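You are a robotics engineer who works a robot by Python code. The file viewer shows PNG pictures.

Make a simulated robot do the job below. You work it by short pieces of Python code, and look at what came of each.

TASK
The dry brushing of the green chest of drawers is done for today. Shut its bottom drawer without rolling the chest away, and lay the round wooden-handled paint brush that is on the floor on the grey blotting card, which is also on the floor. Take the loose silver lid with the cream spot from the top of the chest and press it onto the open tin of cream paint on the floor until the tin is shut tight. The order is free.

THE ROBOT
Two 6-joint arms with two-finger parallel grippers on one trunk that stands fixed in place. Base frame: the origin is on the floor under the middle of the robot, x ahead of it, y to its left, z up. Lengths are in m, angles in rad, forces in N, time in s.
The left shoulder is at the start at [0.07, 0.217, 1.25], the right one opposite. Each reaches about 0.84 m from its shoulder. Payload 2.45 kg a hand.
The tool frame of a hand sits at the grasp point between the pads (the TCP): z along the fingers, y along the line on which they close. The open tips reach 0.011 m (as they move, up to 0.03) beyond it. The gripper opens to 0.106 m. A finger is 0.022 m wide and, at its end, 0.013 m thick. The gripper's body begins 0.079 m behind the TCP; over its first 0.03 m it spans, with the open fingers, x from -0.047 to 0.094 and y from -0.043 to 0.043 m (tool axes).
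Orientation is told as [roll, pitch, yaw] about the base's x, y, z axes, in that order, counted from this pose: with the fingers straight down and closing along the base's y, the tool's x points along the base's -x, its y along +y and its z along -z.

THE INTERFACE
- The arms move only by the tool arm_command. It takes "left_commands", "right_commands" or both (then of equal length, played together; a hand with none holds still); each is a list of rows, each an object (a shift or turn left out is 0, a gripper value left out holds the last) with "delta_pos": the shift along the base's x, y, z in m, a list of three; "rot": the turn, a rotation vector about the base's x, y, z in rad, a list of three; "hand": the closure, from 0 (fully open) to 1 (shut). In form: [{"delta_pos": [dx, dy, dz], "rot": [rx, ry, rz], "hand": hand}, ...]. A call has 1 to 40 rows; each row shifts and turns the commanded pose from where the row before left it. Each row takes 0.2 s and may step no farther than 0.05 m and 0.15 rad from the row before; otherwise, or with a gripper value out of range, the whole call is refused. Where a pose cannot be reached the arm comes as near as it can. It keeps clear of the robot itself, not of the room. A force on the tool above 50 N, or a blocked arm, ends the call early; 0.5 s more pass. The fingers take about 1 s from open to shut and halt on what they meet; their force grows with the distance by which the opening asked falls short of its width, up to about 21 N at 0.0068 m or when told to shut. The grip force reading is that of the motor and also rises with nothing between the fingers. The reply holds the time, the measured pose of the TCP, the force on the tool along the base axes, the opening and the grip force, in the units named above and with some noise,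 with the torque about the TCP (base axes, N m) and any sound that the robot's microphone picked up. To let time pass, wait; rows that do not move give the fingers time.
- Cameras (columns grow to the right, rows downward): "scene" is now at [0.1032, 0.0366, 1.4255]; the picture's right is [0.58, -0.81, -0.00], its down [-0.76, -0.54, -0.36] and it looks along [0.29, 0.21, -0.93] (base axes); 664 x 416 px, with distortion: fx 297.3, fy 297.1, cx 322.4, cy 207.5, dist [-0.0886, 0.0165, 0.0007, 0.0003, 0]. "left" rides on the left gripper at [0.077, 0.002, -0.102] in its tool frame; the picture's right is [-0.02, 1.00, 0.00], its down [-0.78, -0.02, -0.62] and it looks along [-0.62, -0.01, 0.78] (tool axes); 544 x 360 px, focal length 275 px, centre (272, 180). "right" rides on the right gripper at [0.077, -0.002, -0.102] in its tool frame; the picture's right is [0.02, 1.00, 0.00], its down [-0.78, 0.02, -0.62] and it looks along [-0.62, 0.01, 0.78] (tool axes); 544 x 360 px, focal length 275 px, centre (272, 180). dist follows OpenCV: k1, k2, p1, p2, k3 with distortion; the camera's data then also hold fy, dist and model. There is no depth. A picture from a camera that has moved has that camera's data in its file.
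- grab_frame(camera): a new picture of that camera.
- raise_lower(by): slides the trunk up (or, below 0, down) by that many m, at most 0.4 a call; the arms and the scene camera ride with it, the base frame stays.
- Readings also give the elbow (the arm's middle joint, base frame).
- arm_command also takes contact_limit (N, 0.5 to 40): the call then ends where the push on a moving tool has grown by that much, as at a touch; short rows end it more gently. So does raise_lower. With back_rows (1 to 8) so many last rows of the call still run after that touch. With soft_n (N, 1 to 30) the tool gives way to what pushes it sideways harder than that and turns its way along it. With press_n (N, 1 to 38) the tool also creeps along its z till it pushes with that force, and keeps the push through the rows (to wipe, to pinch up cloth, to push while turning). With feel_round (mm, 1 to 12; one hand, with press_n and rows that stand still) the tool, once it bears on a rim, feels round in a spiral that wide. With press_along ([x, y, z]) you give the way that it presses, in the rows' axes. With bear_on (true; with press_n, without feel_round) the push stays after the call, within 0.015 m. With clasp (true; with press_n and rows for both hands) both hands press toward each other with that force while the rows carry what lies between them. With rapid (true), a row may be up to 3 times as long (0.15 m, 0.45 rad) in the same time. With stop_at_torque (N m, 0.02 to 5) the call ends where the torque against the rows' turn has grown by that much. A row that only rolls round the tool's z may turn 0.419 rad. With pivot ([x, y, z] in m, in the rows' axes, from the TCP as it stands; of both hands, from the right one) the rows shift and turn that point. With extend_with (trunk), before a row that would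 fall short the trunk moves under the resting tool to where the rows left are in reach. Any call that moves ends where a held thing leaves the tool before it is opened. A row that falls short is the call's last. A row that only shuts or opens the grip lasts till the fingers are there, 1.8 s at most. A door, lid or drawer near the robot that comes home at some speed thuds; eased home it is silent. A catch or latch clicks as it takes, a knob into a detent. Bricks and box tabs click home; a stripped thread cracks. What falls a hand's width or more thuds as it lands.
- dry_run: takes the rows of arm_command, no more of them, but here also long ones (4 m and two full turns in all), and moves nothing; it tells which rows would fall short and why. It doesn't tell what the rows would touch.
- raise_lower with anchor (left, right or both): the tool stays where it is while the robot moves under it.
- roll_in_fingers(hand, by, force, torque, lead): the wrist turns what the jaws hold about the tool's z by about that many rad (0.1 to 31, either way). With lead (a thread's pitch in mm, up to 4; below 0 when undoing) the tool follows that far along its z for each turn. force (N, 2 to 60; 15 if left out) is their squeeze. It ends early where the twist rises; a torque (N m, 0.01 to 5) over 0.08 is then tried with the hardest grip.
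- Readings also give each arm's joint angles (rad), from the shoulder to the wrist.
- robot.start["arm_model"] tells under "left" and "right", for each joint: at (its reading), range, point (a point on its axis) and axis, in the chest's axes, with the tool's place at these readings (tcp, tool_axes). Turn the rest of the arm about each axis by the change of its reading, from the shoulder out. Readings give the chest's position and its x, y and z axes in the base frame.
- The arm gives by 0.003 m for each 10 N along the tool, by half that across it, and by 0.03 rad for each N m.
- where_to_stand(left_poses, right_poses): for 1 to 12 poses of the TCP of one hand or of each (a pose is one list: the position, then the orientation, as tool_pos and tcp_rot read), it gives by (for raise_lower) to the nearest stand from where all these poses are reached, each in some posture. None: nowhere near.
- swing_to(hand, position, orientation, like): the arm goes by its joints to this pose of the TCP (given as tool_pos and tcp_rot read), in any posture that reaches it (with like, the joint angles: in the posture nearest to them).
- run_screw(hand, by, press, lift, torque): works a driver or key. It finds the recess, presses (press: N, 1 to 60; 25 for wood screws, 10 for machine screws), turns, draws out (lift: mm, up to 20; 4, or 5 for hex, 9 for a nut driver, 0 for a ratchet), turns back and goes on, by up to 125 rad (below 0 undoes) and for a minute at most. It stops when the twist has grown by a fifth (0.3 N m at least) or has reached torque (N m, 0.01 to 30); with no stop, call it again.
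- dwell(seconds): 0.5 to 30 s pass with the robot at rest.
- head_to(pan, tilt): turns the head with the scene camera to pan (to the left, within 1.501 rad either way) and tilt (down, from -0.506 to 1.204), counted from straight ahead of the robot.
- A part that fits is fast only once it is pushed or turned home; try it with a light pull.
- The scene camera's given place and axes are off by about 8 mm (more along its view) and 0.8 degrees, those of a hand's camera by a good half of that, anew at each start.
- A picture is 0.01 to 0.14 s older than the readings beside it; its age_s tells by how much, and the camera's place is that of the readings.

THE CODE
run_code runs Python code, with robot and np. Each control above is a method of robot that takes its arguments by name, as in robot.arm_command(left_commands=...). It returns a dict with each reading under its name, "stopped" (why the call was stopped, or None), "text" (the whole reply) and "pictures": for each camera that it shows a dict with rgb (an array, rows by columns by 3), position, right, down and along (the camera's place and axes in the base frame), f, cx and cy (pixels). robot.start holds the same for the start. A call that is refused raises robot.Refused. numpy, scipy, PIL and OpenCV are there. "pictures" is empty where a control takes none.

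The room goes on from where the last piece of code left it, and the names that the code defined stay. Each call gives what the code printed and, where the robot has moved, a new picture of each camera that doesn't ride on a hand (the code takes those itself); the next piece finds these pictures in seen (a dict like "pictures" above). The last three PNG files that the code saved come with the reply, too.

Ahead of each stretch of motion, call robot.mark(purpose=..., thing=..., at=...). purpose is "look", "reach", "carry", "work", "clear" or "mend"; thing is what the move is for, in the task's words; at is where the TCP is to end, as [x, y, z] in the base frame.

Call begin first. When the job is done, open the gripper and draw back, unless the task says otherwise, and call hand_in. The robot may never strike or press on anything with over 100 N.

Request:
begin()

```text
The code runs in /workdir/runs/start0.
time_s: 0.0
left_tool_pos: [0.4591, 0.4046, 0.9434]
left_tcp_rot: [0.0, 0.002, -0.001]
left_wrist_force: [0.1, -0.5, -0.7]
left_torque: [-0.01, 0.03, -0.01]
left_grip_width: 0.1062
left_grip_force: 0.2
left_joint angles: [0.26, 0.799, 0.0, 1.775, 0.85, -1.967, 0.157]
left_elbow: [0.1517, 0.4298, 1.0581]
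right_tool_pos: [0.6055, -0.1148, 0.9669]
right_tcp_rot: [-0.002, 0.0, 0.001]
right_wrist_force: [-0.5, 0.5, 0.1]
right_torque: [-0.03, 0.02, 0.03]
right_grip_width: 0.1062
right_grip_force: 0.1
right_joint angles: [0.813, -0.23, 0.0, 1.201, -0.176, -2.018, 0.091]
right_elbow: [0.302, -0.1482, 1.0726]
trunk travel left (down, up): [-0.723, 0.217]
chest position: [0.0032, 0.0029, 1.2484]
chest axes: [[1.0, 0.0004, -0.0032], [-0.0004, 1.0, -0.0013], [0.0032, 0.0013, 1.0]]
head pan, tilt: [0.618, 1.201]
at 0 s; pictures: scene
```

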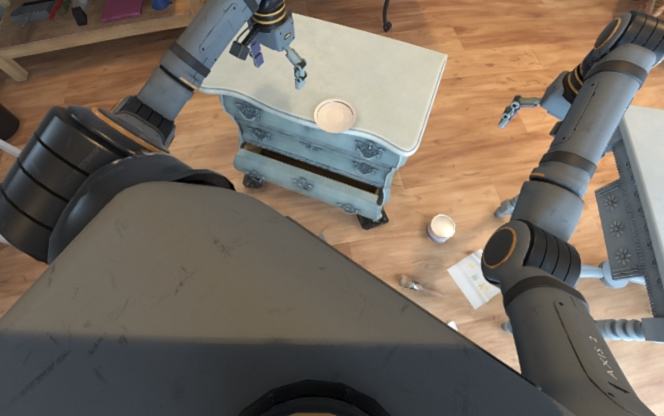

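```python
from PIL import Image
import cv2, json
print(robot.start.keys())
print(robot.start['arm_model'])
def save(p,name,scale=2):
    im=Image.fromarray(p['rgb']); im=im.resize((im.width*scale,im.height*scale),Image.LANCZOS); im.save(name)
P={}
for c in ['scene','left','right']:
    r=robot.grab_frame(camera=c)
    p=r['pictures'][c]; P[c]=p
    print({k:v for k,v in p.items() if k!='rgb'})
    save(p,c+'.png')
print([m for m in dir(robot) if not m.startswith('_')])
```

```text
dict_keys(['stopped', 'text', 'time_s', 'left_tool_pos', 'left_tcp_rot', 'left_wrist_force', 'left_torque', 'left_grip_width', 'left_grip_force', 'left_joint angles', 'left_elbow', 'right_tool_pos', 'right_tcp_rot', 'right_wrist_force', 'right_torque', 'right_grip_width', 'right_grip_force', 'right_joint angles', 'right_elbow', 'trunk travel left (down, up)', 'chest position', 'chest axes', 'head pan, tilt', 'pictures', 'arm_model'])
{'left': {'at': [0.25936, 0.79866, 0.0, 1.7743, 0.84928, -1.96681, 0.1576], 'range': [[-1.15192, 2.96706], [-0.40143, 2.56563], [0.0, 0.0], [0.03491, 2.51327], [-2.86234, 2.86234], [-2.00713, 0.95993], [-3.00197, 3.00197]], 'point': [[0.066, 0.146, 0.0009], [0.066, 0.215, 0.0009], [0.0821, 0.2791, -0.0591], [0.1484, 0.4285, -0.1916], [0.2532, 0.4343, -0.1693], [0.4526, 0.4025, -0.0837], [0.4529, 0.4025, -0.1387]], 'axis': [[0.0, -1.0, -0.0013], [0.9657, -0.0003, 0.2596], [0.0, 0.0, 0.0], [0.186, -0.6967, -0.6928], [-0.9092, 0.1453, -0.3902], [-0.1568, -0.9876, -0.0024], [-0.0052, -0.0016, 1.0]], 'slides': [False, False, False, False, False, False, False], 'tcp': [0.4537, 0.4028, -0.3007], 'tool_axes': [[-1.0, -0.0002, -0.0052], [-0.0002, 1.0, 0.0016], [0.0052, 0.0016, -1.0]]}, 'right': {'at': [0.81263, -0.23056, 0.0, 1.20096, -0.17558, -2.01725, 0.09146], 'range':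 [[-1.15192, 2.96706], [-0.40143, 2.56563], [0.0, 0.0], [0.03491, 2.51327], [-2.86234, 2.86234], [-2.00713, 0.95993], [-3.00197, 3.00197]], 'point': [[0.066, -0.1493, 0.0005], [0.066, -0.2183, 0.0004], [0.1293, -0.1978, -0.0592], [0.2972, -0.1501, -0.1765], [0.4018, -0.1353, -0.1575], [0.5981, -0.1173, -0.0615], [0.5984, -0.1172, -0.1165]], 'axis': [[0.0, -1.0, -0.0013], [-0.6853, 0.001, -0.7283], [0.0, 0.0, 0.0], [0.1665, -0.9733, -0.1579], [0.8952, 0.0821, 0.438], [0.0917, -0.9958, -0.0009], [0.0068, 0.0016, -1.0]], 'slides': [False, False, False, False, False, False, False], 'tcp': [0.5995, -0.1169, -0.2785], 'tool_axes': [[-1.0, -0.0003, -0.0068], [-0.0004, 1.0, 0.0016], [0.0068, 0.0016, -1.0]]}}
{'position': array([0.1032, 0.0366, 1.4255]), 'right': array([ 5.799e-01, -8.147e-01, -8.000e-04]), 'down': array([-0.7605, -0.5409, -0.3592]), 'along': array([ 0.2922,  0.2089, -0.9333]), 'f': 297.3, 'cx': 322.4, 'cy': 207.5, 'fy': 297.1, 'dist': array([-0.0886,  0.0165,  0.0007,  0.0003,  0.    ]), 'model': 'radial', 'age_s': 0.022}
{'position': array([0.382, 0.405, 1.046]), 'right': array([ 0.0214,  0.9998, -0.0029]), 'down': array([ 0.7841, -0.015 ,  0.6205]), 'along': array([ 0.6203, -0.0154, -0.7842]), 'f': 275.1, 'cx': 272.0, 'cy': 180.0, 'age_s': 0.043}
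{'position': array([ 0.5273, -0.1177,  1.0696]), 'right': array([-0.0223,  0.9998, -0.0014]), 'down': array([0.7825, 0.0183, 0.6224]), 'along': array([ 0.6223,  0.0128, -0.7827]), 'f': 275.1, 'cx': 272.0, 'cy': 180.0, 'age_s': 0.048}
['Refused', 'start']
at 0 s; pictures: scene.png, left.png, right.png
```

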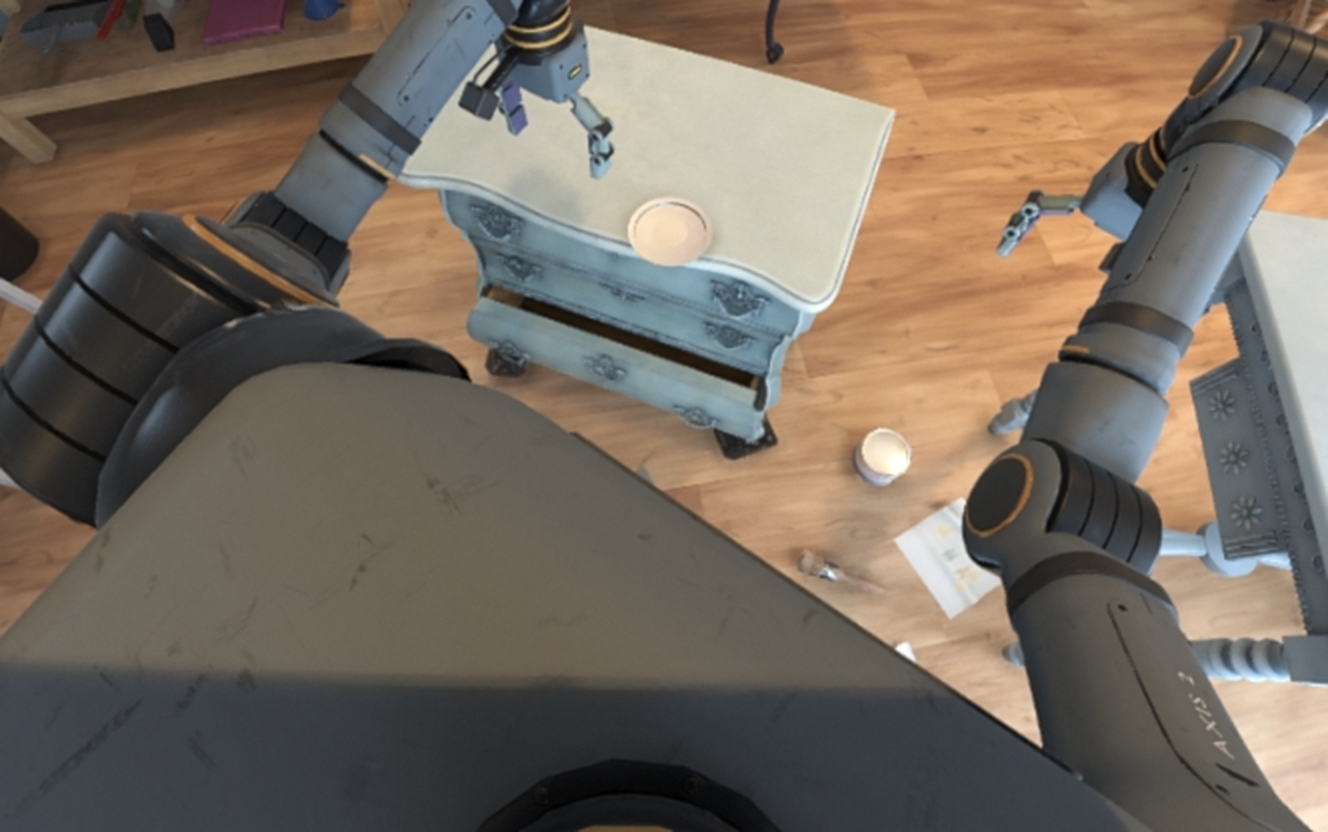

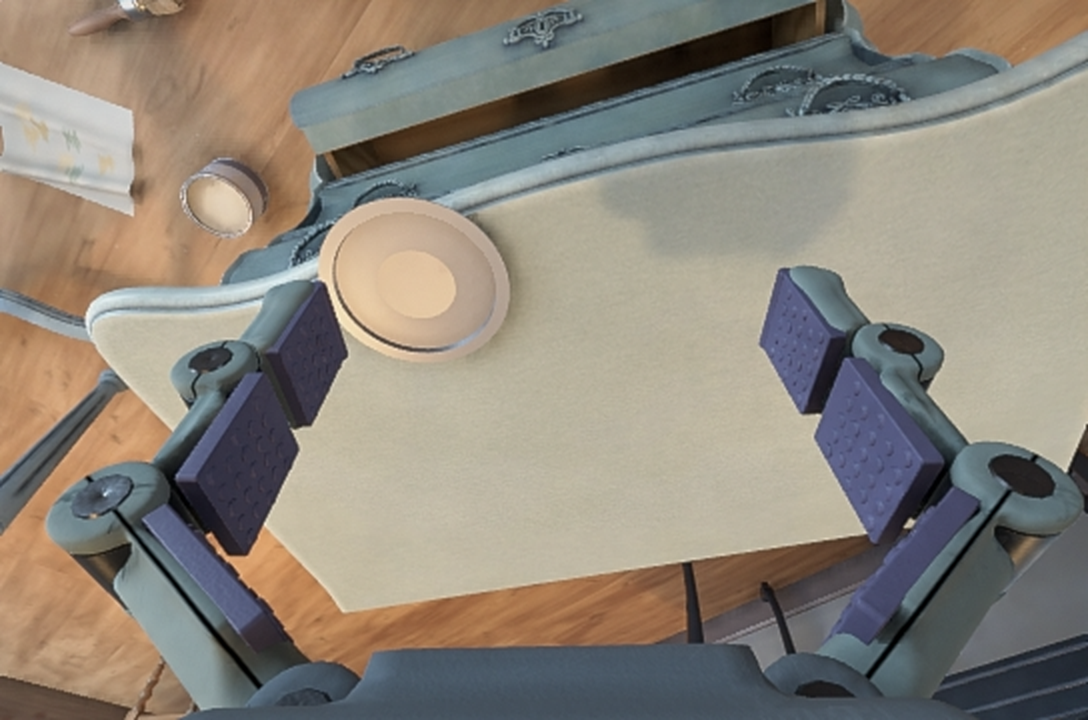

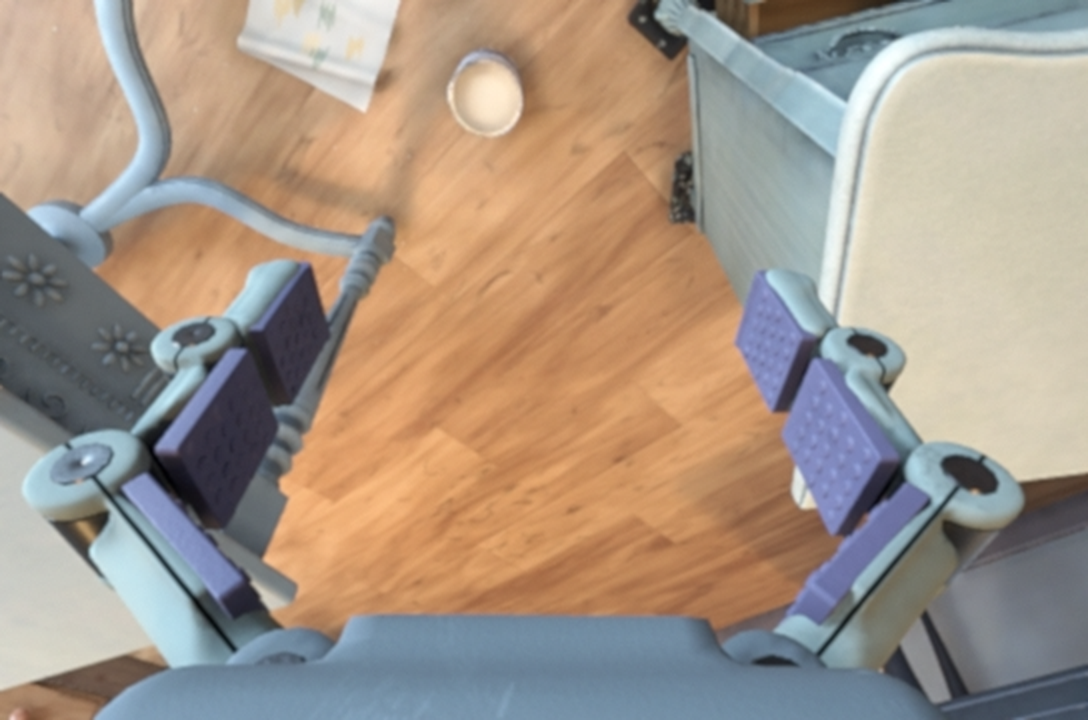

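```python
np.set_printoptions(precision=4,suppress=True)
from scipy.spatial.transform import Rotation as Rot
def ray(p,u,v):
    if 'dist' in p:
        K=np.array([[p['f'],0,p['cx']],[0,p['fy'],p['cy']],[0,0,1]])
        x,y=cv2.undistortPointsIter(np.array([[[u,v]]],float),K,np.array(p['dist']),None,None,(3,100,1e-9))[0,0]
    else:
        x=(u-p['cx'])/p['f']; y=(v-p['cy'])/p['f']
    d=np.array(p['right'])*x+np.array(p['down'])*y+np.array(p['along'])
    return np.array(p['position']),d/np.linalg.norm(d)
def onz(p,u,v,z=0):
    o,d=ray(p,u,v); return o+d*(z-o[2])/d[2]
def proj(p,X):
    X=np.atleast_2d(X)-np.array(p['position'])
    c=np.stack([X@p['right'],X@p['down'],X@p['along']],1)
    x=c[:,0]/c[:,2]; y=c[:,1]/c[:,2]
    if 'dist' in p:
        k1,k2,p1,p2,k3=p['dist']; r2=x*x+y*y; k=1+k1*r2+k2*r2**2+k3*r2**3
        x,y=x*k+2*p1*x*y+p2*(r2+2*x*x), y*k+p1*(r2+2*y*y)+2*p2*x*y
    return np.stack([x*p['f']+p['cx'],y*p.get('fy',p['f'])+p['cy']],1)
def tri(*obs):
    A=np.zeros((3,3));b=np.zeros(3);R=[]
    for p,u,v in obs:
        o,d=ray(p,u,v);M=np.eye(3)-np.outer(d,d);A+=M;b+=M@o;R.append((M,o))
    X=np.linalg.solve(A,b); return X,[round(float(np.linalg.norm(M@(X-o))),4) for M,o in R]
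def crop(p,box,name,scale=6):
    im=Image.fromarray(p['rgb']).crop(box); im=im.resize((im.width*scale,im.height*scale),Image.BICUBIC); im.save(name)
S,L,Rr=P['scene'],P['left'],P['right']
print('lid',tri((S,335,115.5),(L,207.5,140.5)))
print('tin top',tri((S,442.5,226),(L,108.5,102),(Rr,243,48.5)))
print('top corner FR',tri((S,411,153),(L,45,153),(Rr,447,19)))
print('top corner BR',tri((S,447,55),(L,172,305),(Rr,399,253)))
print('drawer top left',tri((S,241,149),(L,410,-5)))
print('drawer top right',tri((S,377,205),(L,158,77)))
for n,(u,v) in dict(brush_br=(400,279),brush_end=(442,295),card1=(447,270),card2=(475,309),card3=(480,249),white=(452,325)).items(): print(n,onz(S,u,v,0))
for n,(u,v) in dict(brush_end=(35,15),c1=(66,55),c2=(67,108)).items(): print(n,onz(L,u,v,0))
for n,(u,v) in dict(c1=(119,22),c2=(183,56)).items(): print(n,onz(Rr,u,v,0))
crop(S,(380,190,540,350),'a.png',6)
crop(S,(200,60,440,250),'b.png',5)
crop(L,(130,70,290,200),'c.png',7)
```

```text
lid (array([0.5573, 0.3195, 0.7478]), [0.0031, 0.0031])
tin top (array([ 0.7607, -0.1944,  0.1029]), [0.014, 0.0033, 0.0167])
top corner FR (array([0.5819, 0.0829, 0.7254]), [0.0112, 0.0023, 0.0121])
top corner BR (array([0.9986, 0.1624, 0.7229]), [0.0096, 0.0049, 0.0094])
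drawer top left (array([0.4338, 0.6637, 0.4246]), [0.0029, 0.0029])
drawer top right (array([0.595 , 0.1091, 0.3265]), [0.0121, 0.0121])
brush_br [ 0.4666 -0.1554  0.    ]
brush_end [ 0.5162 -0.3583  0.    ]
card1 [ 0.6349 -0.323   0.    ]
card2 [ 0.5488 -0.5199  0.    ]
card3 [ 0.825  -0.4146  0.    ]
white [ 0.4238 -0.4613  0.    ]
brush_end [ 0.5013 -0.3816  0.    ]
c1 [ 0.6258 -0.3395  0.    ]
c2 [ 0.8241 -0.4329  0.    ]
c1 [ 0.7012 -0.6375  0.    ]
c2 [ 0.8059 -0.4386  0.    ]
at 0 s; pictures: a.png, b.png, c.png
```

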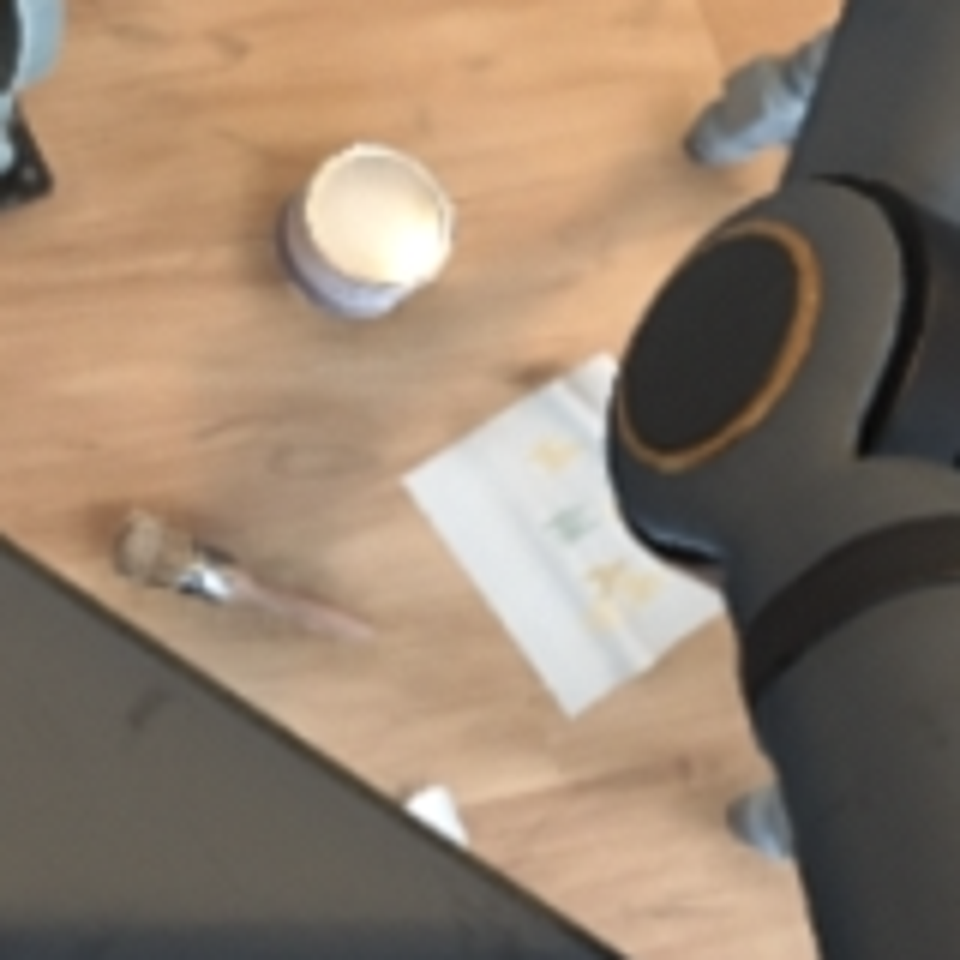

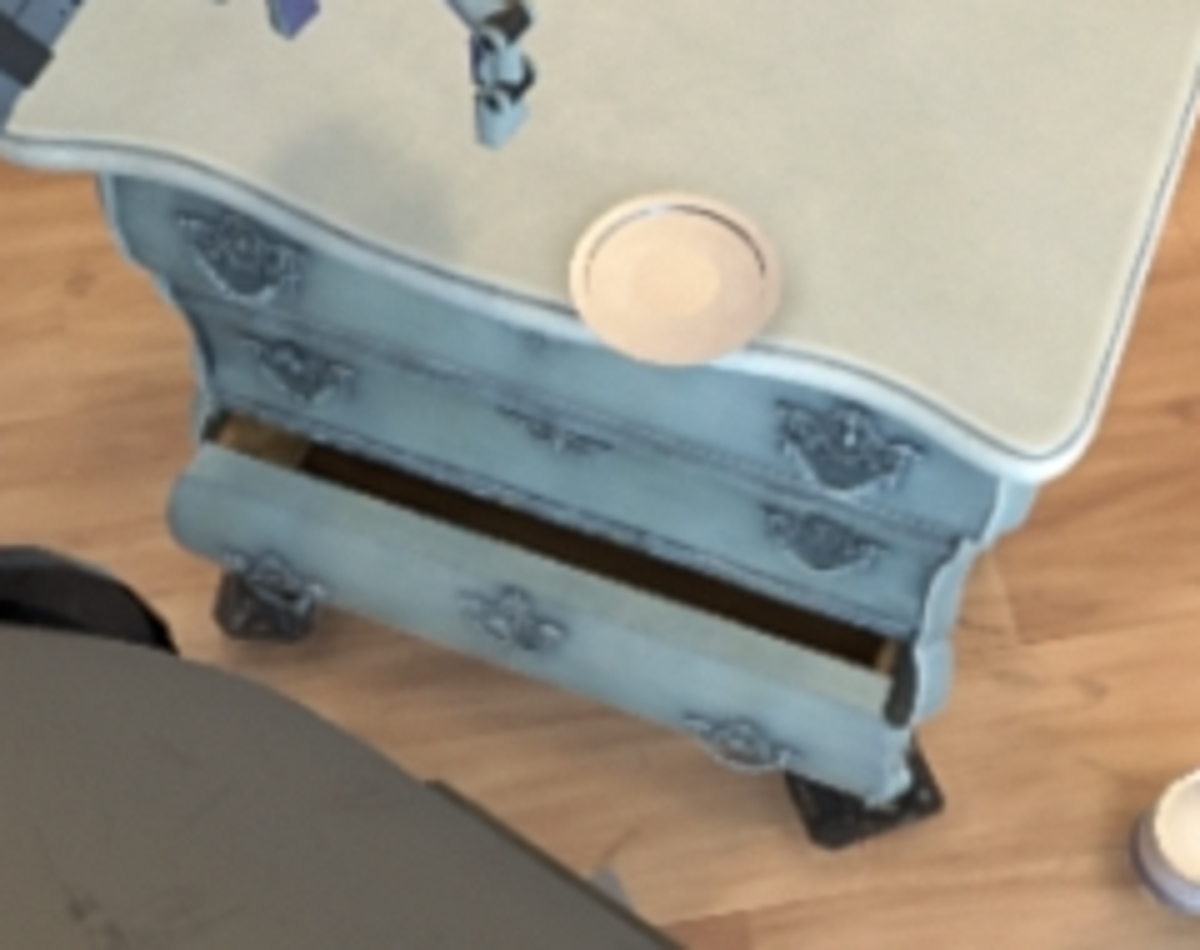

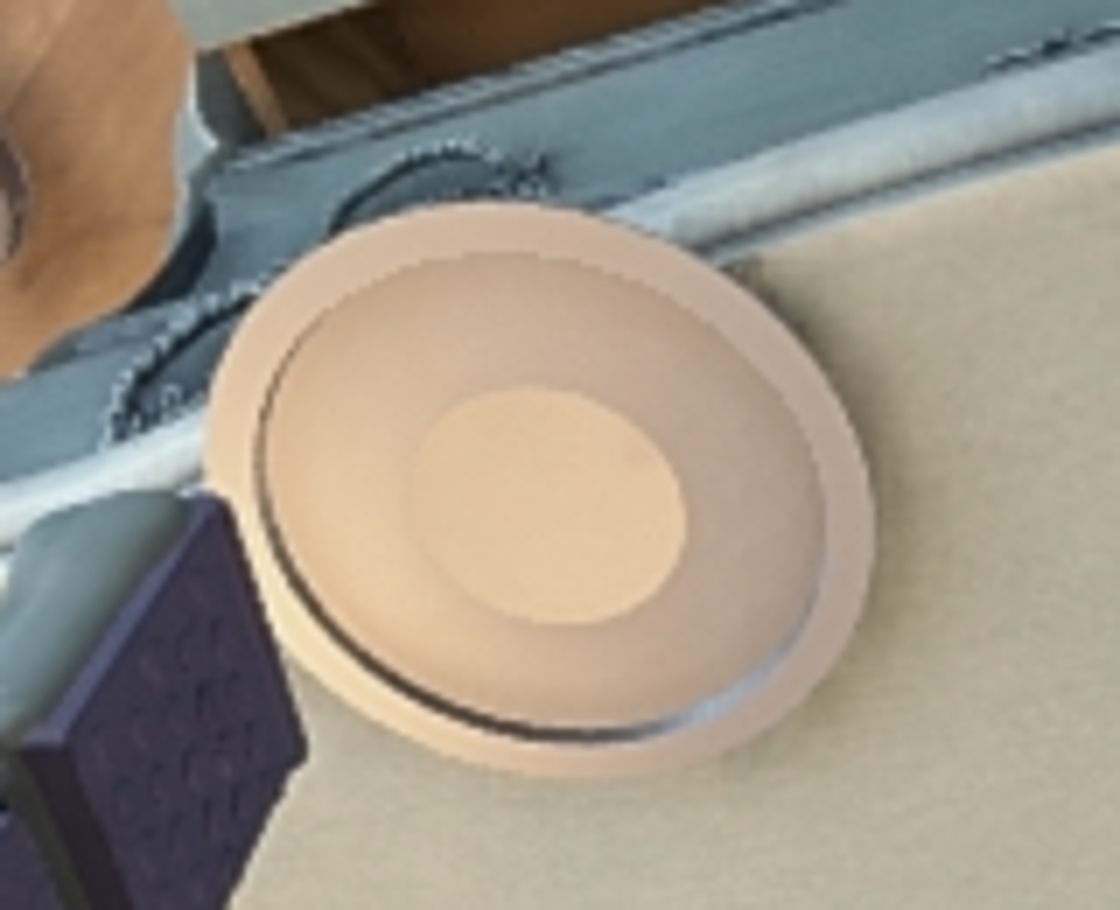

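```python
from scipy.optimize import least_squares
from scipy.ndimage import map_coordinates
Lpts=np.array([(205,440),(230,335),(300,260),(400,212),(480,200),(560,208),(650,235),(740,285),(820,360),(865,450),(876,520),(860,605),(810,690),(720,755),(600,780),(480,765),(380,722),(300,660)])/7+[130,70]-0.5
Spts=np.array([(569,272),(590,222),(630,199),(670,192),(720,202),(765,236),(785,285),(770,325),(730,355),(680,366),(630,355),(588,322)])/5+[200,60]-0.5
def fitc(pts):
    A=np.c_[2*pts[:,:2],np.ones(len(pts))]; s=np.linalg.lstsq(A,(pts[:,:2]**2).sum(1),rcond=None)[0]
    r=np.sqrt(s[2]+s[0]**2+s[1]**2); return s[:2],r,np.std(np.linalg.norm(pts[:,:2]-s[:2],axis=1))
for z in [0.72,0.73,0.74,0.75,0.76,0.77]:
    print(z,fitc(np.array([onz(L,u,v,z) for u,v in Lpts])),fitc(np.array([onz(S,u,v,z) for u,v in Spts])))
def topview(p,z,xr,yr,name,res=0.001,grid=0.05):
    xs=np.arange(xr[1],xr[0],-res); ys=np.arange(yr[1],yr[0],-res)
    X,Y=np.meshgrid(xs,ys,indexing='ij')
    uv=proj(p,np.c_[X.ravel(),Y.ravel(),np.full(X.size,z)]).astype(np.float32)
    im=cv2.remap(p['rgb'],uv[:,0].reshape(X.shape),uv[:,1].reshape(X.shape),cv2.INTER_CUBIC)
    im=np.ascontiguousarray(im); ov=im.copy()
    for x in np.arange(np.ceil(xr[0]/grid)*grid,xr[1],grid):
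        r=int(round((xr[1]-x)/res)); cv2.line(ov,(0,r),(im.shape[1],r),(255,0,0),1); cv2.putText(ov,'%.2f'%x,(2,r-2),0,0.45,(255,255,0),1)
    for y in np.arange(np.ceil(yr[0]/grid)*grid,yr[1],grid):
        c=int(round((yr[1]-y)/res)); cv2.line(ov,(c,0),(c,im.shape[0]),(255,0,0),1); cv2.putText(ov,'%.2f'%y,(c+2,12),0,0.45,(255,255,0),1)
    Image.fromarray(cv2.addWeighted(im,0.45,ov,0.55,0)).save(name)
topview(L,0.745,(0.35,1.05),(0.0,0.9),'a.png',0.0008)
topview(S,0.745,(0.35,1.05),(0.0,0.9),'b.png',0.0008)
topview(S,0.0,(0.2,1.2),(-0.9,0.3),'c.png',0.001,0.1)
```

```text
0.72 (array([0.5751, 0.3113]), np.float64(0.06473413597144848), np.float64(0.0003797274954705094)) (array([0.5818, 0.3337]), np.float64(0.06274395371522962), np.float64(0.001091519522705711))
0.73 (array([0.5692, 0.3142]), np.float64(0.0627484262790737), np.float64(0.00036807941278736977)) (array([0.575 , 0.3295]), np.float64(0.061854599303954996), np.float64(0.0010760479490316555))
0.74 (array([0.5632, 0.3171]), np.float64(0.06076271658670014), np.float64(0.00035643133010421896)) (array([0.5682, 0.3253]), np.float64(0.06096524489268427), np.float64(0.0010605763753575778))
0.75 (array([0.5573, 0.32  ]), np.float64(0.05877700689432648), np.float64(0.0003447832474210643)) (array([0.5614, 0.3211]), np.float64(0.06007589048141104), np.float64(0.001045104801683498))
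0.76 (array([0.5514, 0.3228]), np.float64(0.056791297201949045), np.float64(0.00033313516473793876)) (array([0.5546, 0.3169]), np.float64(0.059186536070140475), np.float64(0.001029633228009442))
0.77 (array([0.5455, 0.3257]), np.float64(0.05480558750957187), np.float64(0.0003214870820547886)) (array([0.5479, 0.3127]), np.float64(0.05829718165886567), np.float64(0.0010141616543353608))
at 0 s; pictures: a.png, b.png, c.png
```

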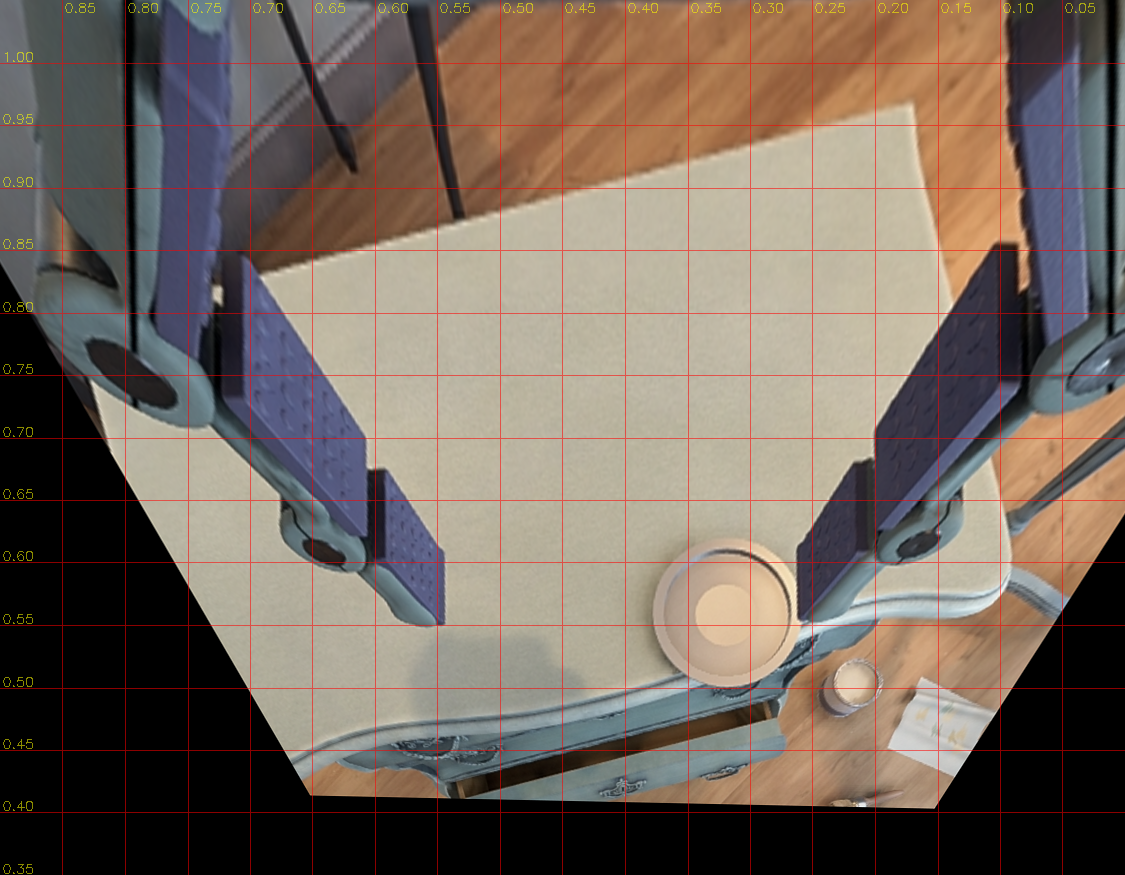

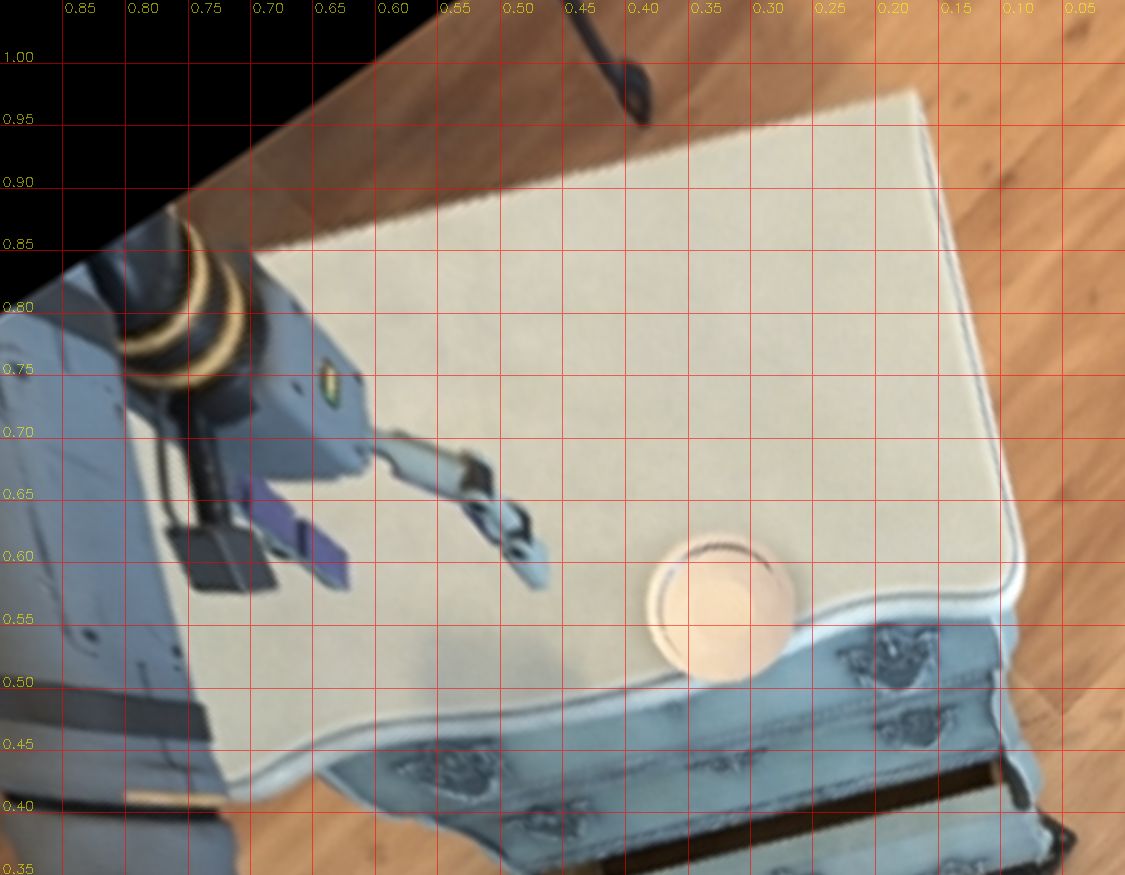

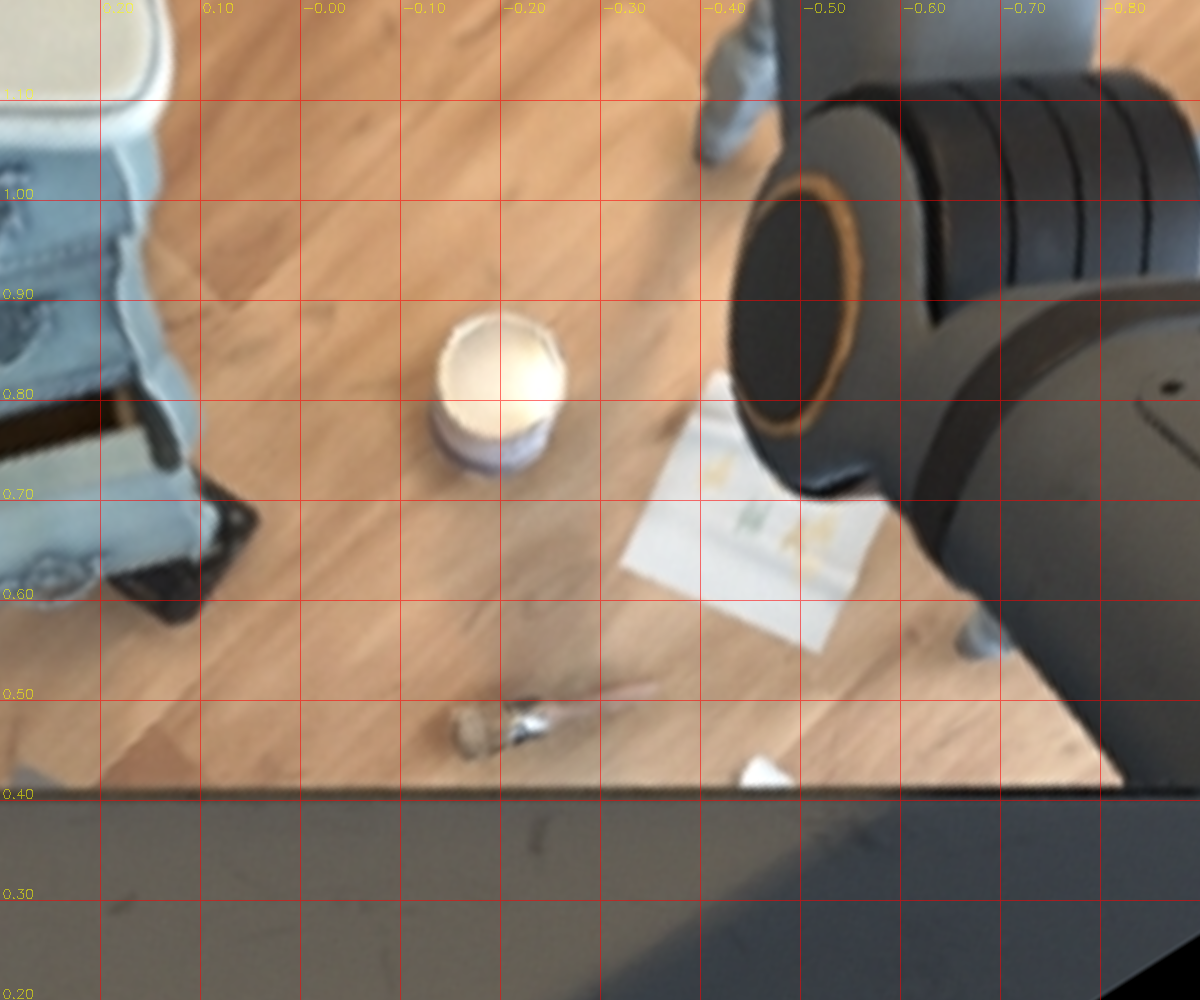

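```python
AM=robot.start['arm_model']
R0=np.diag([-1.,1,-1])
def rpy2R(r): return Rot.from_euler('xyz',r).as_matrix()@R0
def R2rpy(R): return Rot.from_matrix(R@R0.T).as_euler('xyz')
CH=np.array(robot.start['chest position']); CA=np.array(robot.start['chest axes']).T
def fk(h,q,ch=None,ca=None):
    ch=CH if ch is None else np.array(ch); ca=CA if ca is None else ca
    m=AM[h]; R=np.eye(3); t=np.zeros(3); pts=[]
    for i in range(7):
        p=np.array(m['point'][i]); a=np.array(m['axis'][i]); pts.append(R@p+t)
        if np.linalg.norm(a)<0.5: continue
        Ri=Rot.from_rotvec(a/np.linalg.norm(a)*(q[i]-m['at'][i])).as_matrix()
        t=t+R@(p-Ri@p); R=R@Ri
    T=R@np.array(m['tcp'])+t; Rt=R@np.array(m['tool_axes']).T
    return ch+ca@T, ca@Rt, np.array([ch+ca@p for p in pts])
IDX=[0,1,3,4,5,6]
def ik(h,pos,R,ch,q0):
    rg=np.array(AM[h]['range'])[IDX]
    def f(x):
        q=np.zeros(7);q[IDX]=x;T,Rt,_=fk(h,q,ch)
        return np.r_[T-pos,0.2*Rot.from_matrix(Rt@R.T).as_rotvec()]
    x0=np.clip(np.array(q0)[IDX],rg[:,0]+1e-3,rg[:,1]-1e-3)
    s=least_squares(f,x0,bounds=(rg[:,0],rg[:,1]),max_nfev=60)
    q=np.zeros(7);q[IDX]=s.x; return q,np.linalg.norm(s.fun)
rng=np.random.default_rng(0)
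def ikall(h,pos,R,ch,n=8):
    rg=np.array(AM[h]['range']); out=[];best=9
    for i in range(n):
        q0=AM[h]['at'] if i==0 else rng.uniform(rg[:,0],rg[:,1])
        q,e=ik(h,pos,R,ch,q0);best=min(best,e)
        if e<1e-3 and not any(np.abs(q-o).max()<0.05 for o in out): out.append(q)
    return out,best
def frame(z,y):
    z=np.array(z,float);z/=np.linalg.norm(z);y=np.array(y,float);y=y-z*(y@z);y/=np.linalg.norm(y);return np.c_[np.cross(y,z),y,z]
for h in ['left','right']: print(fk(h,robot.start[h+'_joint angles'])[0],robot.start[h+'_tool_pos'])
import time;t0=time.time()
lidc=np.array([0.56,0.319,0.742])
for az in [20,35,50,65]:
  a=np.radians(az); d=np.array([np.cos(a),np.sin(a),0])
  for sg in [1,-1]:
    for dz in [0,-0.2,-0.35]:
        o,b=ikall('right',lidc-0.06*np.array([np.cos(.4),np.sin(.4),0]),frame(d,[0,0,sg]),CH+[0,0,dz],4)
        print(az,sg,dz,round(b,3),[np.round(q,2) for q in o])
print(time.time()-t0)
```

```text
[0.4559 0.4054 0.9462] [0.4591, 0.4046, 0.9434]
[ 0.6019 -0.1145  0.9683] [0.6055, -0.1148, 0.9669]
20 1 0 0.144 []
20 1 -0.2 0.186 []
20 1 -0.35 0.242 []
20 -1 0 0.144 []
20 -1 -0.2 0.224 []
20 -1 -0.35 0.25 []
35 1 0 0.115 []
35 1 -0.2 0.155 []
35 1 -0.35 0.212 []
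35 -1 0 0.115 []
35 -1 -0.2 0.155 []
35 -1 -0.35 0.21 []
50 1 0 0.091 []
50 1 -0.2 0.125 []
50 1 -0.35 0.179 []
50 -1 0 0.091 []
50 -1 -0.2 0.125 []
50 -1 -0.35 0.179 []
65 1 0 0.077 []
65 1 -0.2 0.096 []
65 1 -0.35 0.144 []
65 -1 0 0.147 []
65 -1 -0.2 0.109 []
65 -1 -0.35 0.144 []
3.292201280593872
at 0 s; pictures: none, as the robot has not moved
```

```python
def ikpos(h,pos,ch,n=6):
    rg=np.array(AM[h]['range'])[IDX];best=(9,None)
    for i in range(n):
        def f(x):
            q=np.zeros(7);q[IDX]=x;return fk(h,q,ch)[0]-pos
        s=least_squares(f,rng.uniform(rg[:,0],rg[:,1]),bounds=(rg[:,0],rg[:,1]),max_nfev=60)
        e=np.linalg.norm(s.fun)
        if e<best[0]: q=np.zeros(7);q[IDX]=s.x;best=(e,q)
    return best
LOW=CH+[0,0,-0.723]
for dz in [0.2,0.1,0,-0.1]:
    e,q=ikpos('right',np.array([0.53,0.27,0.742]),CH+[0,0,dz]);print('R lid',dz,e,q,fk('right',q)[1][:,2])
for p in [[0.77,-0.19,0.09],[0.725,-0.165,0.09]]:
    e,q=ikpos('left',np.array(p),LOW);print('L tin',e,q,fk('left',q)[1][:,2])
for th in [0,15,30,45,60,75,90]:
    t=np.radians(th)
    for x in [0.72,0.775,0.83]:
        o,b=ikall('right',np.array([x,-0.19,0.095]),frame([np.sin(t),0,-np.cos(t)],[0,1,0]),LOW,3)
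        print(th,x,round(b,3),[np.round(q,2) for q in o])
crop(L,(80,70,145,130),'a.png',14)
crop(Rr,(210,15,275,80),'b.png',14)
crop(S,(415,203,470,253),'c.png',16)
```

```text
R lid 0.2 0.14625571436864893 [ 0.485  -0.4014  0.      0.1645  1.3113 -0.343  -2.3081] [ 0.4064  0.668  -0.6234]
R lid 0.1 0.09027695372646849 [ 0.564  -0.4014  0.      0.1516  1.4085 -0.5165 -1.7231] [ 0.3711  0.7894 -0.4891]
R lid 0 0.050026181896928236 [ 0.6621 -0.4014  0.      0.1344  1.4703 -0.7423  0.8088] [ 0.2813  0.9082 -0.3101]
R lid -0.1 0.02898208944907314 [ 0.7848 -0.4014  0.      0.1113  1.512  -1.001  -2.4994] [ 0.1274  0.9855 -0.1127]
L tin 0.08418594246691796 [ 0.9154 -0.4014  0.      0.1754 -2.0282  0.2046 -1.7118] [ 0.7091 -0.5503 -0.4409]
L tin 0.03882090386003549 [ 0.8852 -0.4014  0.      0.1754 -2.027   0.2044 -2.5078] [ 0.6957 -0.5502 -0.4619]
0 0.72 0.044 []
0 0.775 0.083 []
0 0.83 0.122 []
15 0.72 0.009 []
15 0.775 0.049 []
15 0.83 0.09 []
30 0.72 0.0 [array([ 0.74, -0.05,  0.  ,  0.79, -0.05, -1.01,  0.04])]
30 0.775 0.019 []
30 0.83 0.063 []
45 0.72 0.0 [array([ 0.53, -0.05,  0.  ,  1.02, -0.07, -0.77,  0.04])]
45 0.775 0.0 [array([ 0.89, -0.04,  0.  ,  0.42, -0.08, -0.52,  0.08])]
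45 0.83 0.043 []
60 0.72 0.0 [array([ 0.41, -0.05,  0.  ,  1.06, -0.1 , -0.43,  0.06])]
60 0.775 0.0 [array([ 0.71, -0.04,  0.  ,  0.59, -0.17, -0.25,  0.15])]
60 0.83 0.035 []
75 0.72 0.0 [array([ 0.38, -0.05,  0.  ,  0.94, -1.29, -0.03,  1.25])]
75 0.775 0.0 [array([ 0.78, -0.04,  0.  ,  0.28,  0.14,  0.25, -0.16])]
75 0.83 0.042 []
90 0.72 0.0 [array([ 0.49, -0.04,  0.  ,  0.57,  0.04,  0.51, -0.08])]
90 0.775 0.024 []
90 0.83 0.061 []
at 0 s; pictures: a.png, b.png, c.png
```

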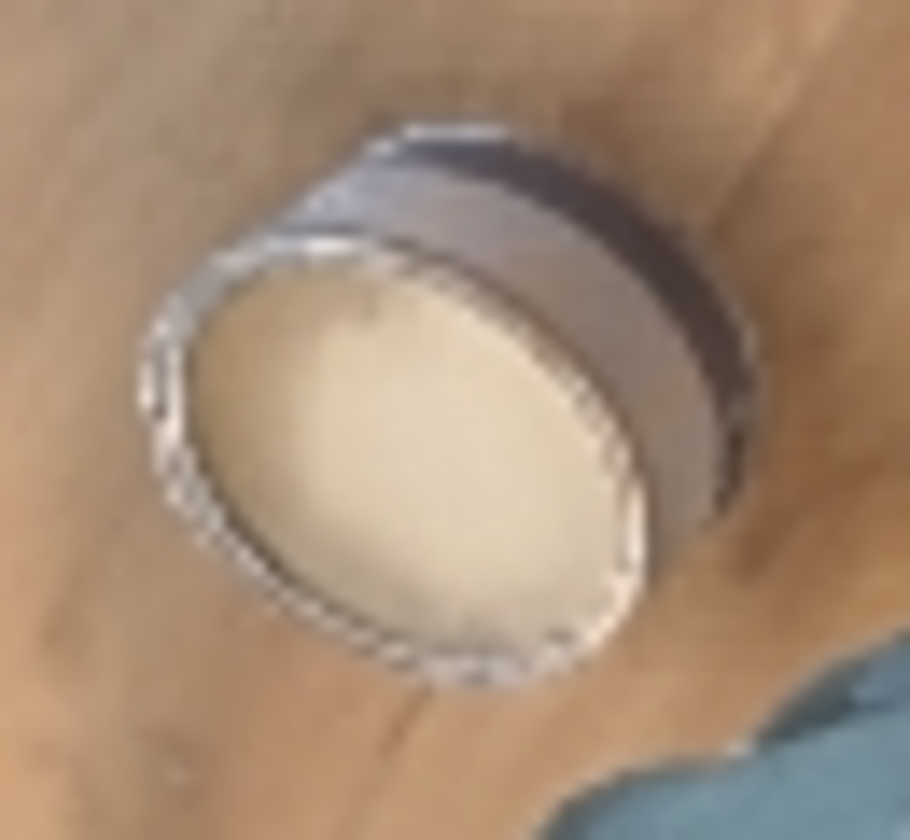

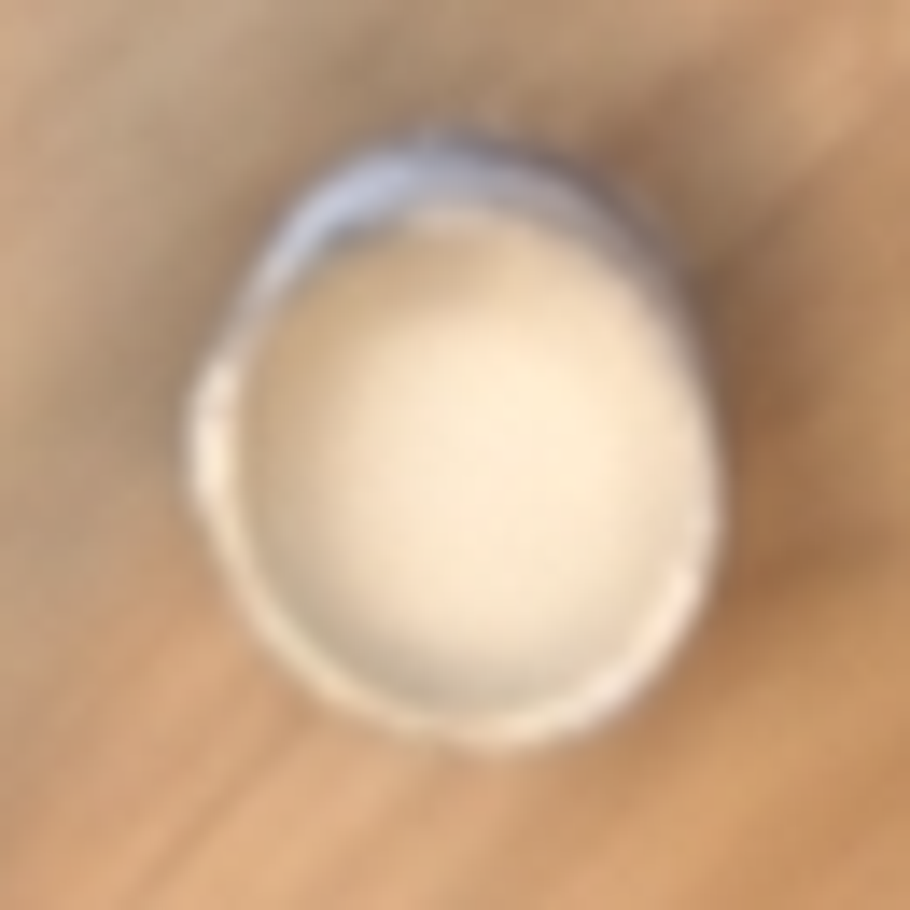

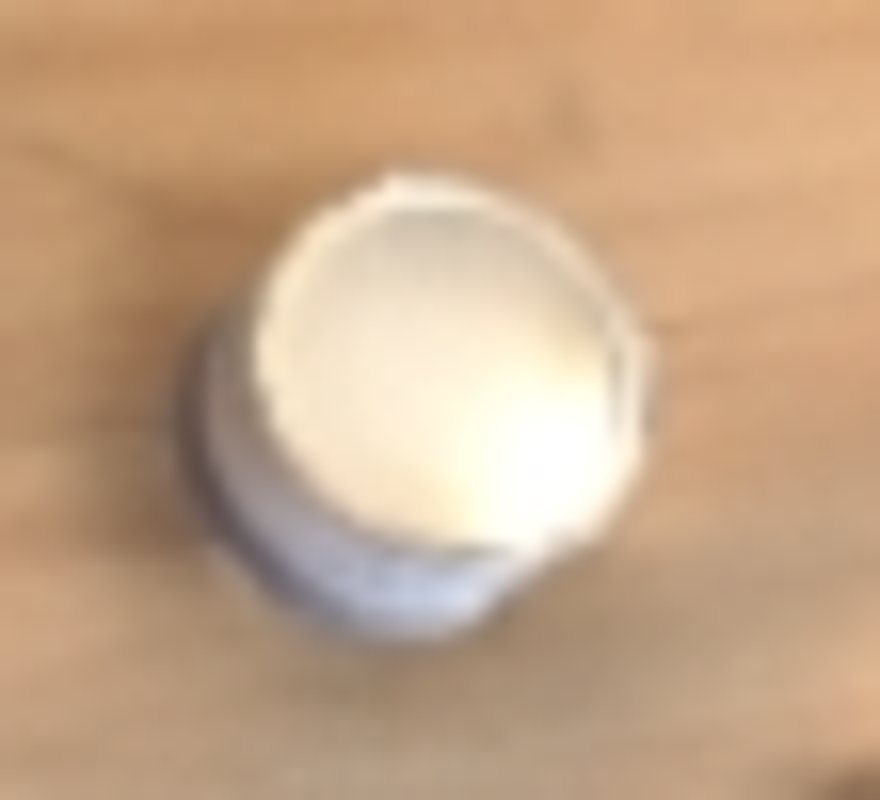

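```python
def hd(az,el=0):
    a=np.radians(az);e=np.radians(el);return np.array([np.cos(a)*np.cos(e),np.sin(a)*np.cos(e),-np.sin(e)])
def toolcam(p,r,h):
    T=np.array(r[h+'_tool_pos']);R=rpy2R(r[h+'_tcp_rot'])
    q=dict(p);q['position']=R.T@(p['position']-T)
    for k in ['right','down','along']: q[k]=R.T@p[k]
    return q
def onplane(p,u,v,ax,val):
    o,d=ray(p,u,v);return o+d*(val-o[ax])/d[ax]
Lt=toolcam(L,robot.start,'left');Rt=toolcam(Rr,robot.start,'right')
for uv in [(320,282),(347,352),(305,427),(268,352)]: print(onplane(Lt,uv[0]/2,uv[1]/2,1,-0.053))
for uv in [(782,270),(760,342),(806,413),(838,338)]: print(onplane(Lt,uv[0]/2,uv[1]/2,1,0.053))
for uv in [(308,263),(330,335),(288,403),(258,335)]: print(onplane(Rt,uv[0]/2,uv[1]/2,1,-0.053))
for uv in [(758,271),(736,342),(774,411),(807,340)]: print(onplane(Rt,uv[0]/2,uv[1]/2,1,0.053))
for az in [10,23]:
  for sg in [1,-1]:
    for dz in [0,-0.15]:
      for back in [0.075,0.15]:
        o,b=ikall('left',lidc-back*hd(23),frame(hd(az),[0,0,sg]),CH+[0,0,dz],6)
        print(az,sg,dz,back,round(b,3),[np.round(q,2) for q in o])
print('handover')
for c in [[0.5,0.0,0.82],[0.55,0.0,0.85]]:
  for az in [30,45]:
    for h,s in [('left',-1),('right',1)]:
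      for sg in [1,-1]:
        o,b=ikall(h,np.array(c)-0.075*hd(s*az),frame(hd(s*az),[0,0,sg]),CH,6)
        print(c,az,h,sg,round(b,3),[np.round(q,2) for q in o])
```

```text
[ 0.0135 -0.053   0.0081]
[-0.009  -0.053   0.0108]
[-0.0065 -0.053  -0.0189]
[ 0.0153 -0.053  -0.0208]
[0.0143 0.053  0.0087]
[-0.0069  0.053   0.0096]
[-0.0037  0.053  -0.0195]
[ 0.0164  0.053  -0.0205]
[ 0.0192 -0.053   0.004 ]
[-0.0009 -0.053   0.0052]
[ 0.0012 -0.053  -0.0212]
[ 0.0192 -0.053  -0.0227]
[0.0099 0.053  0.021 ]
[-0.013   0.053   0.0215]
[-0.0105  0.053  -0.009 ]
[ 0.0116  0.053  -0.0108]
10 1 0 0.075 0.0 [array([-0.22,  0.08,  0.  ,  1.17,  0.33,  0.63, -1.76]), array([-0.22,  0.08,  0.  ,  1.18, -2.82, -0.63,  1.38])]
10 1 0 0.15 0.0 [array([-0.42,  0.01,  0.  ,  1.32,  0.28,  0.69, -1.78]), array([-0.42,  0.01,  0.  ,  1.32, -2.86, -0.69,  1.36])]
10 1 -0.15 0.075 0.0 [array([-0.46,  0.15,  0.  ,  1.88, -2.06, -0.27,  0.64]), array([-0.46,  0.15,  0.  ,  1.88,  1.08,  0.27, -2.5 ])]
10 1 -0.15 0.15 0.0 [array([-0.69,  0.02,  0.  ,  2.01, -2.47, -0.31,  0.94])]
10 -1 0 0.075 0.0 [array([-0.22,  0.08,  0.  ,  1.18,  0.33,  0.63,  1.38]), array([-0.22,  0.08,  0.  ,  1.18, -2.81, -0.63, -1.76])]
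10 -1 0 0.15 0.0 [array([-0.42,  0.01,  0.  ,  1.32,  0.28,  0.69,  1.36]), array([-0.42,  0.01,  0.  ,  1.32, -2.86, -0.69, -1.78])]
10 -1 -0.15 0.075 0.0 [array([-0.46,  0.15,  0.  ,  1.88,  1.08,  0.27,  0.64]), array([-0.46,  0.15,  0.  ,  1.88, -2.06, -0.27, -2.5 ])]
10 -1 -0.15 0.15 0.0 [array([-0.69,  0.02,  0.  ,  2.01,  0.67,  0.31,  0.94]), array([-0.69,  0.03,  0.  ,  2.01, -2.47, -0.31, -2.2 ])]
23 1 0 0.075 0.0 [array([-0.18, -0.03,  0.  ,  1.14, -2.52, -0.72,  1.05])]
23 1 0 0.15 0.0 [array([-0.38, -0.1 ,  0.  ,  1.29, -2.61, -0.77,  1.07])]
23 1 -0.15 0.075 0.0 [array([-0.42, -0.06,  0.  ,  1.85, -1.95, -0.41,  0.35]), array([-0.42, -0.06,  0.  ,  1.85,  1.19,  0.41, -2.79])]
23 1 -0.15 0.15 0.0 [array([-0.65, -0.22,  0.  ,  1.98, -2.4 , -0.4 ,  0.69])]
23 -1 0 0.075 0.0 [array([-0.18, -0.03,  0.  ,  1.14,  0.62,  0.72,  1.05]), array([-0.18, -0.03,  0.  ,  1.14, -2.52, -0.72, -2.09])]
23 -1 0 0.15 0.0 [array([-0.38, -0.1 ,  0.  ,  1.29,  0.53,  0.77,  1.07]), array([-0.38, -0.1 ,  0.  ,  1.29, -2.61, -0.77, -2.07])]
23 -1 -0.15 0.075 0.0 [array([-0.42, -0.06,  0.  ,  1.85,  1.2 ,  0.41,  0.35]), array([-0.42, -0.06,  0.  ,  1.85, -1.94, -0.41, -2.79])]
23 -1 -0.15 0.15 0.0 [array([-0.65, -0.22,  0.  ,  1.98, -2.4 , -0.4 , -2.45])]
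handover
[0.5, 0.0, 0.82] 30 left 1 0.0 [array([-0.47, -0.23,  0.  ,  1.62, -1.2 ,  0.67, -0.72]), array([-0.47, -0.23,  0.  ,  1.62,  1.94, -0.67,  2.43])]
[0.5, 0.0, 0.82] 30 left -1 0.0 [array([-0.47, -0.23,  0.  ,  1.62,  1.94, -0.67, -0.72]), array([-0.47, -0.23,  0.  ,  1.62, -1.2 ,  0.67,  2.43])]
[0.5, 0.0, 0.82] 30 right 1 0.0 [array([-0.47, -0.23,  0.  ,  1.63,  1.95, -0.67, -0.71])]
[0.5, 0.0, 0.82] 30 right -1 0.06 []
[0.5, 0.0, 0.82] 45 left 1 0.0 [array([-0.33, -0.03,  0.  ,  1.55, -1.28,  0.84, -0.48]), array([-0.33, -0.04,  0.  ,  1.55,  1.86, -0.84,  2.67])]
[0.5, 0.0, 0.82] 45 left -1 0.0 [array([-0.33, -0.03,  0.  ,  1.55,  1.86, -0.84, -0.47])]
[0.5, 0.0, 0.82] 45 right 1 0.0 [array([-0.33, -0.03,  0.  ,  1.55,  1.87, -0.84, -0.48])]
[0.5, 0.0, 0.82] 45 right -1 0.054 []
[0.55, 0.0, 0.85] 30 left 1 0.0 [array([-0.36, -0.24,  0.  ,  1.65,  1.77, -0.61,  2.63]), array([-0.36, -0.24,  0.  ,  1.65, -1.37,  0.61, -0.51])]
[0.55, 0.0, 0.85] 30 left -1 0.0 [array([-0.36, -0.24,  0.  ,  1.65,  1.77, -0.61, -0.51])]
[0.55, 0.0, 0.85] 30 right 1 0.0 [array([-0.36, -0.23,  0.  ,  1.65,  1.78, -0.6 , -0.51])]
[0.55, 0.0, 0.85] 30 right -1 0.0 [array([-0.36, -0.23,  0.  ,  1.65, -1.36,  0.6 , -0.51])]
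[0.55, 0.0, 0.85] 45 left 1 0.0 [array([-0.21, -0.03,  0.  ,  1.55, -1.38,  0.81, -0.32])]
[0.55, 0.0, 0.85] 45 left -1 0.0 [array([-0.21, -0.04,  0.  ,  1.55,  1.76, -0.81, -0.32])]
[0.55, 0.0, 0.85] 45 right 1 0.0 [array([-0.21, -0.03,  0.  ,  1.55,  1.77, -0.81, -0.32])]
[0.55, 0.0, 0.85] 45 right -1 0.0 [array([-0.21, -0.03,  0.  ,  1.55, -1.37,  0.81, -0.32]), array([-0.21, -0.03,  0.  ,  1.55,  1.77, -0.81,  2.82])]
at 0 s; pictures: none, as the robot has not moved
```

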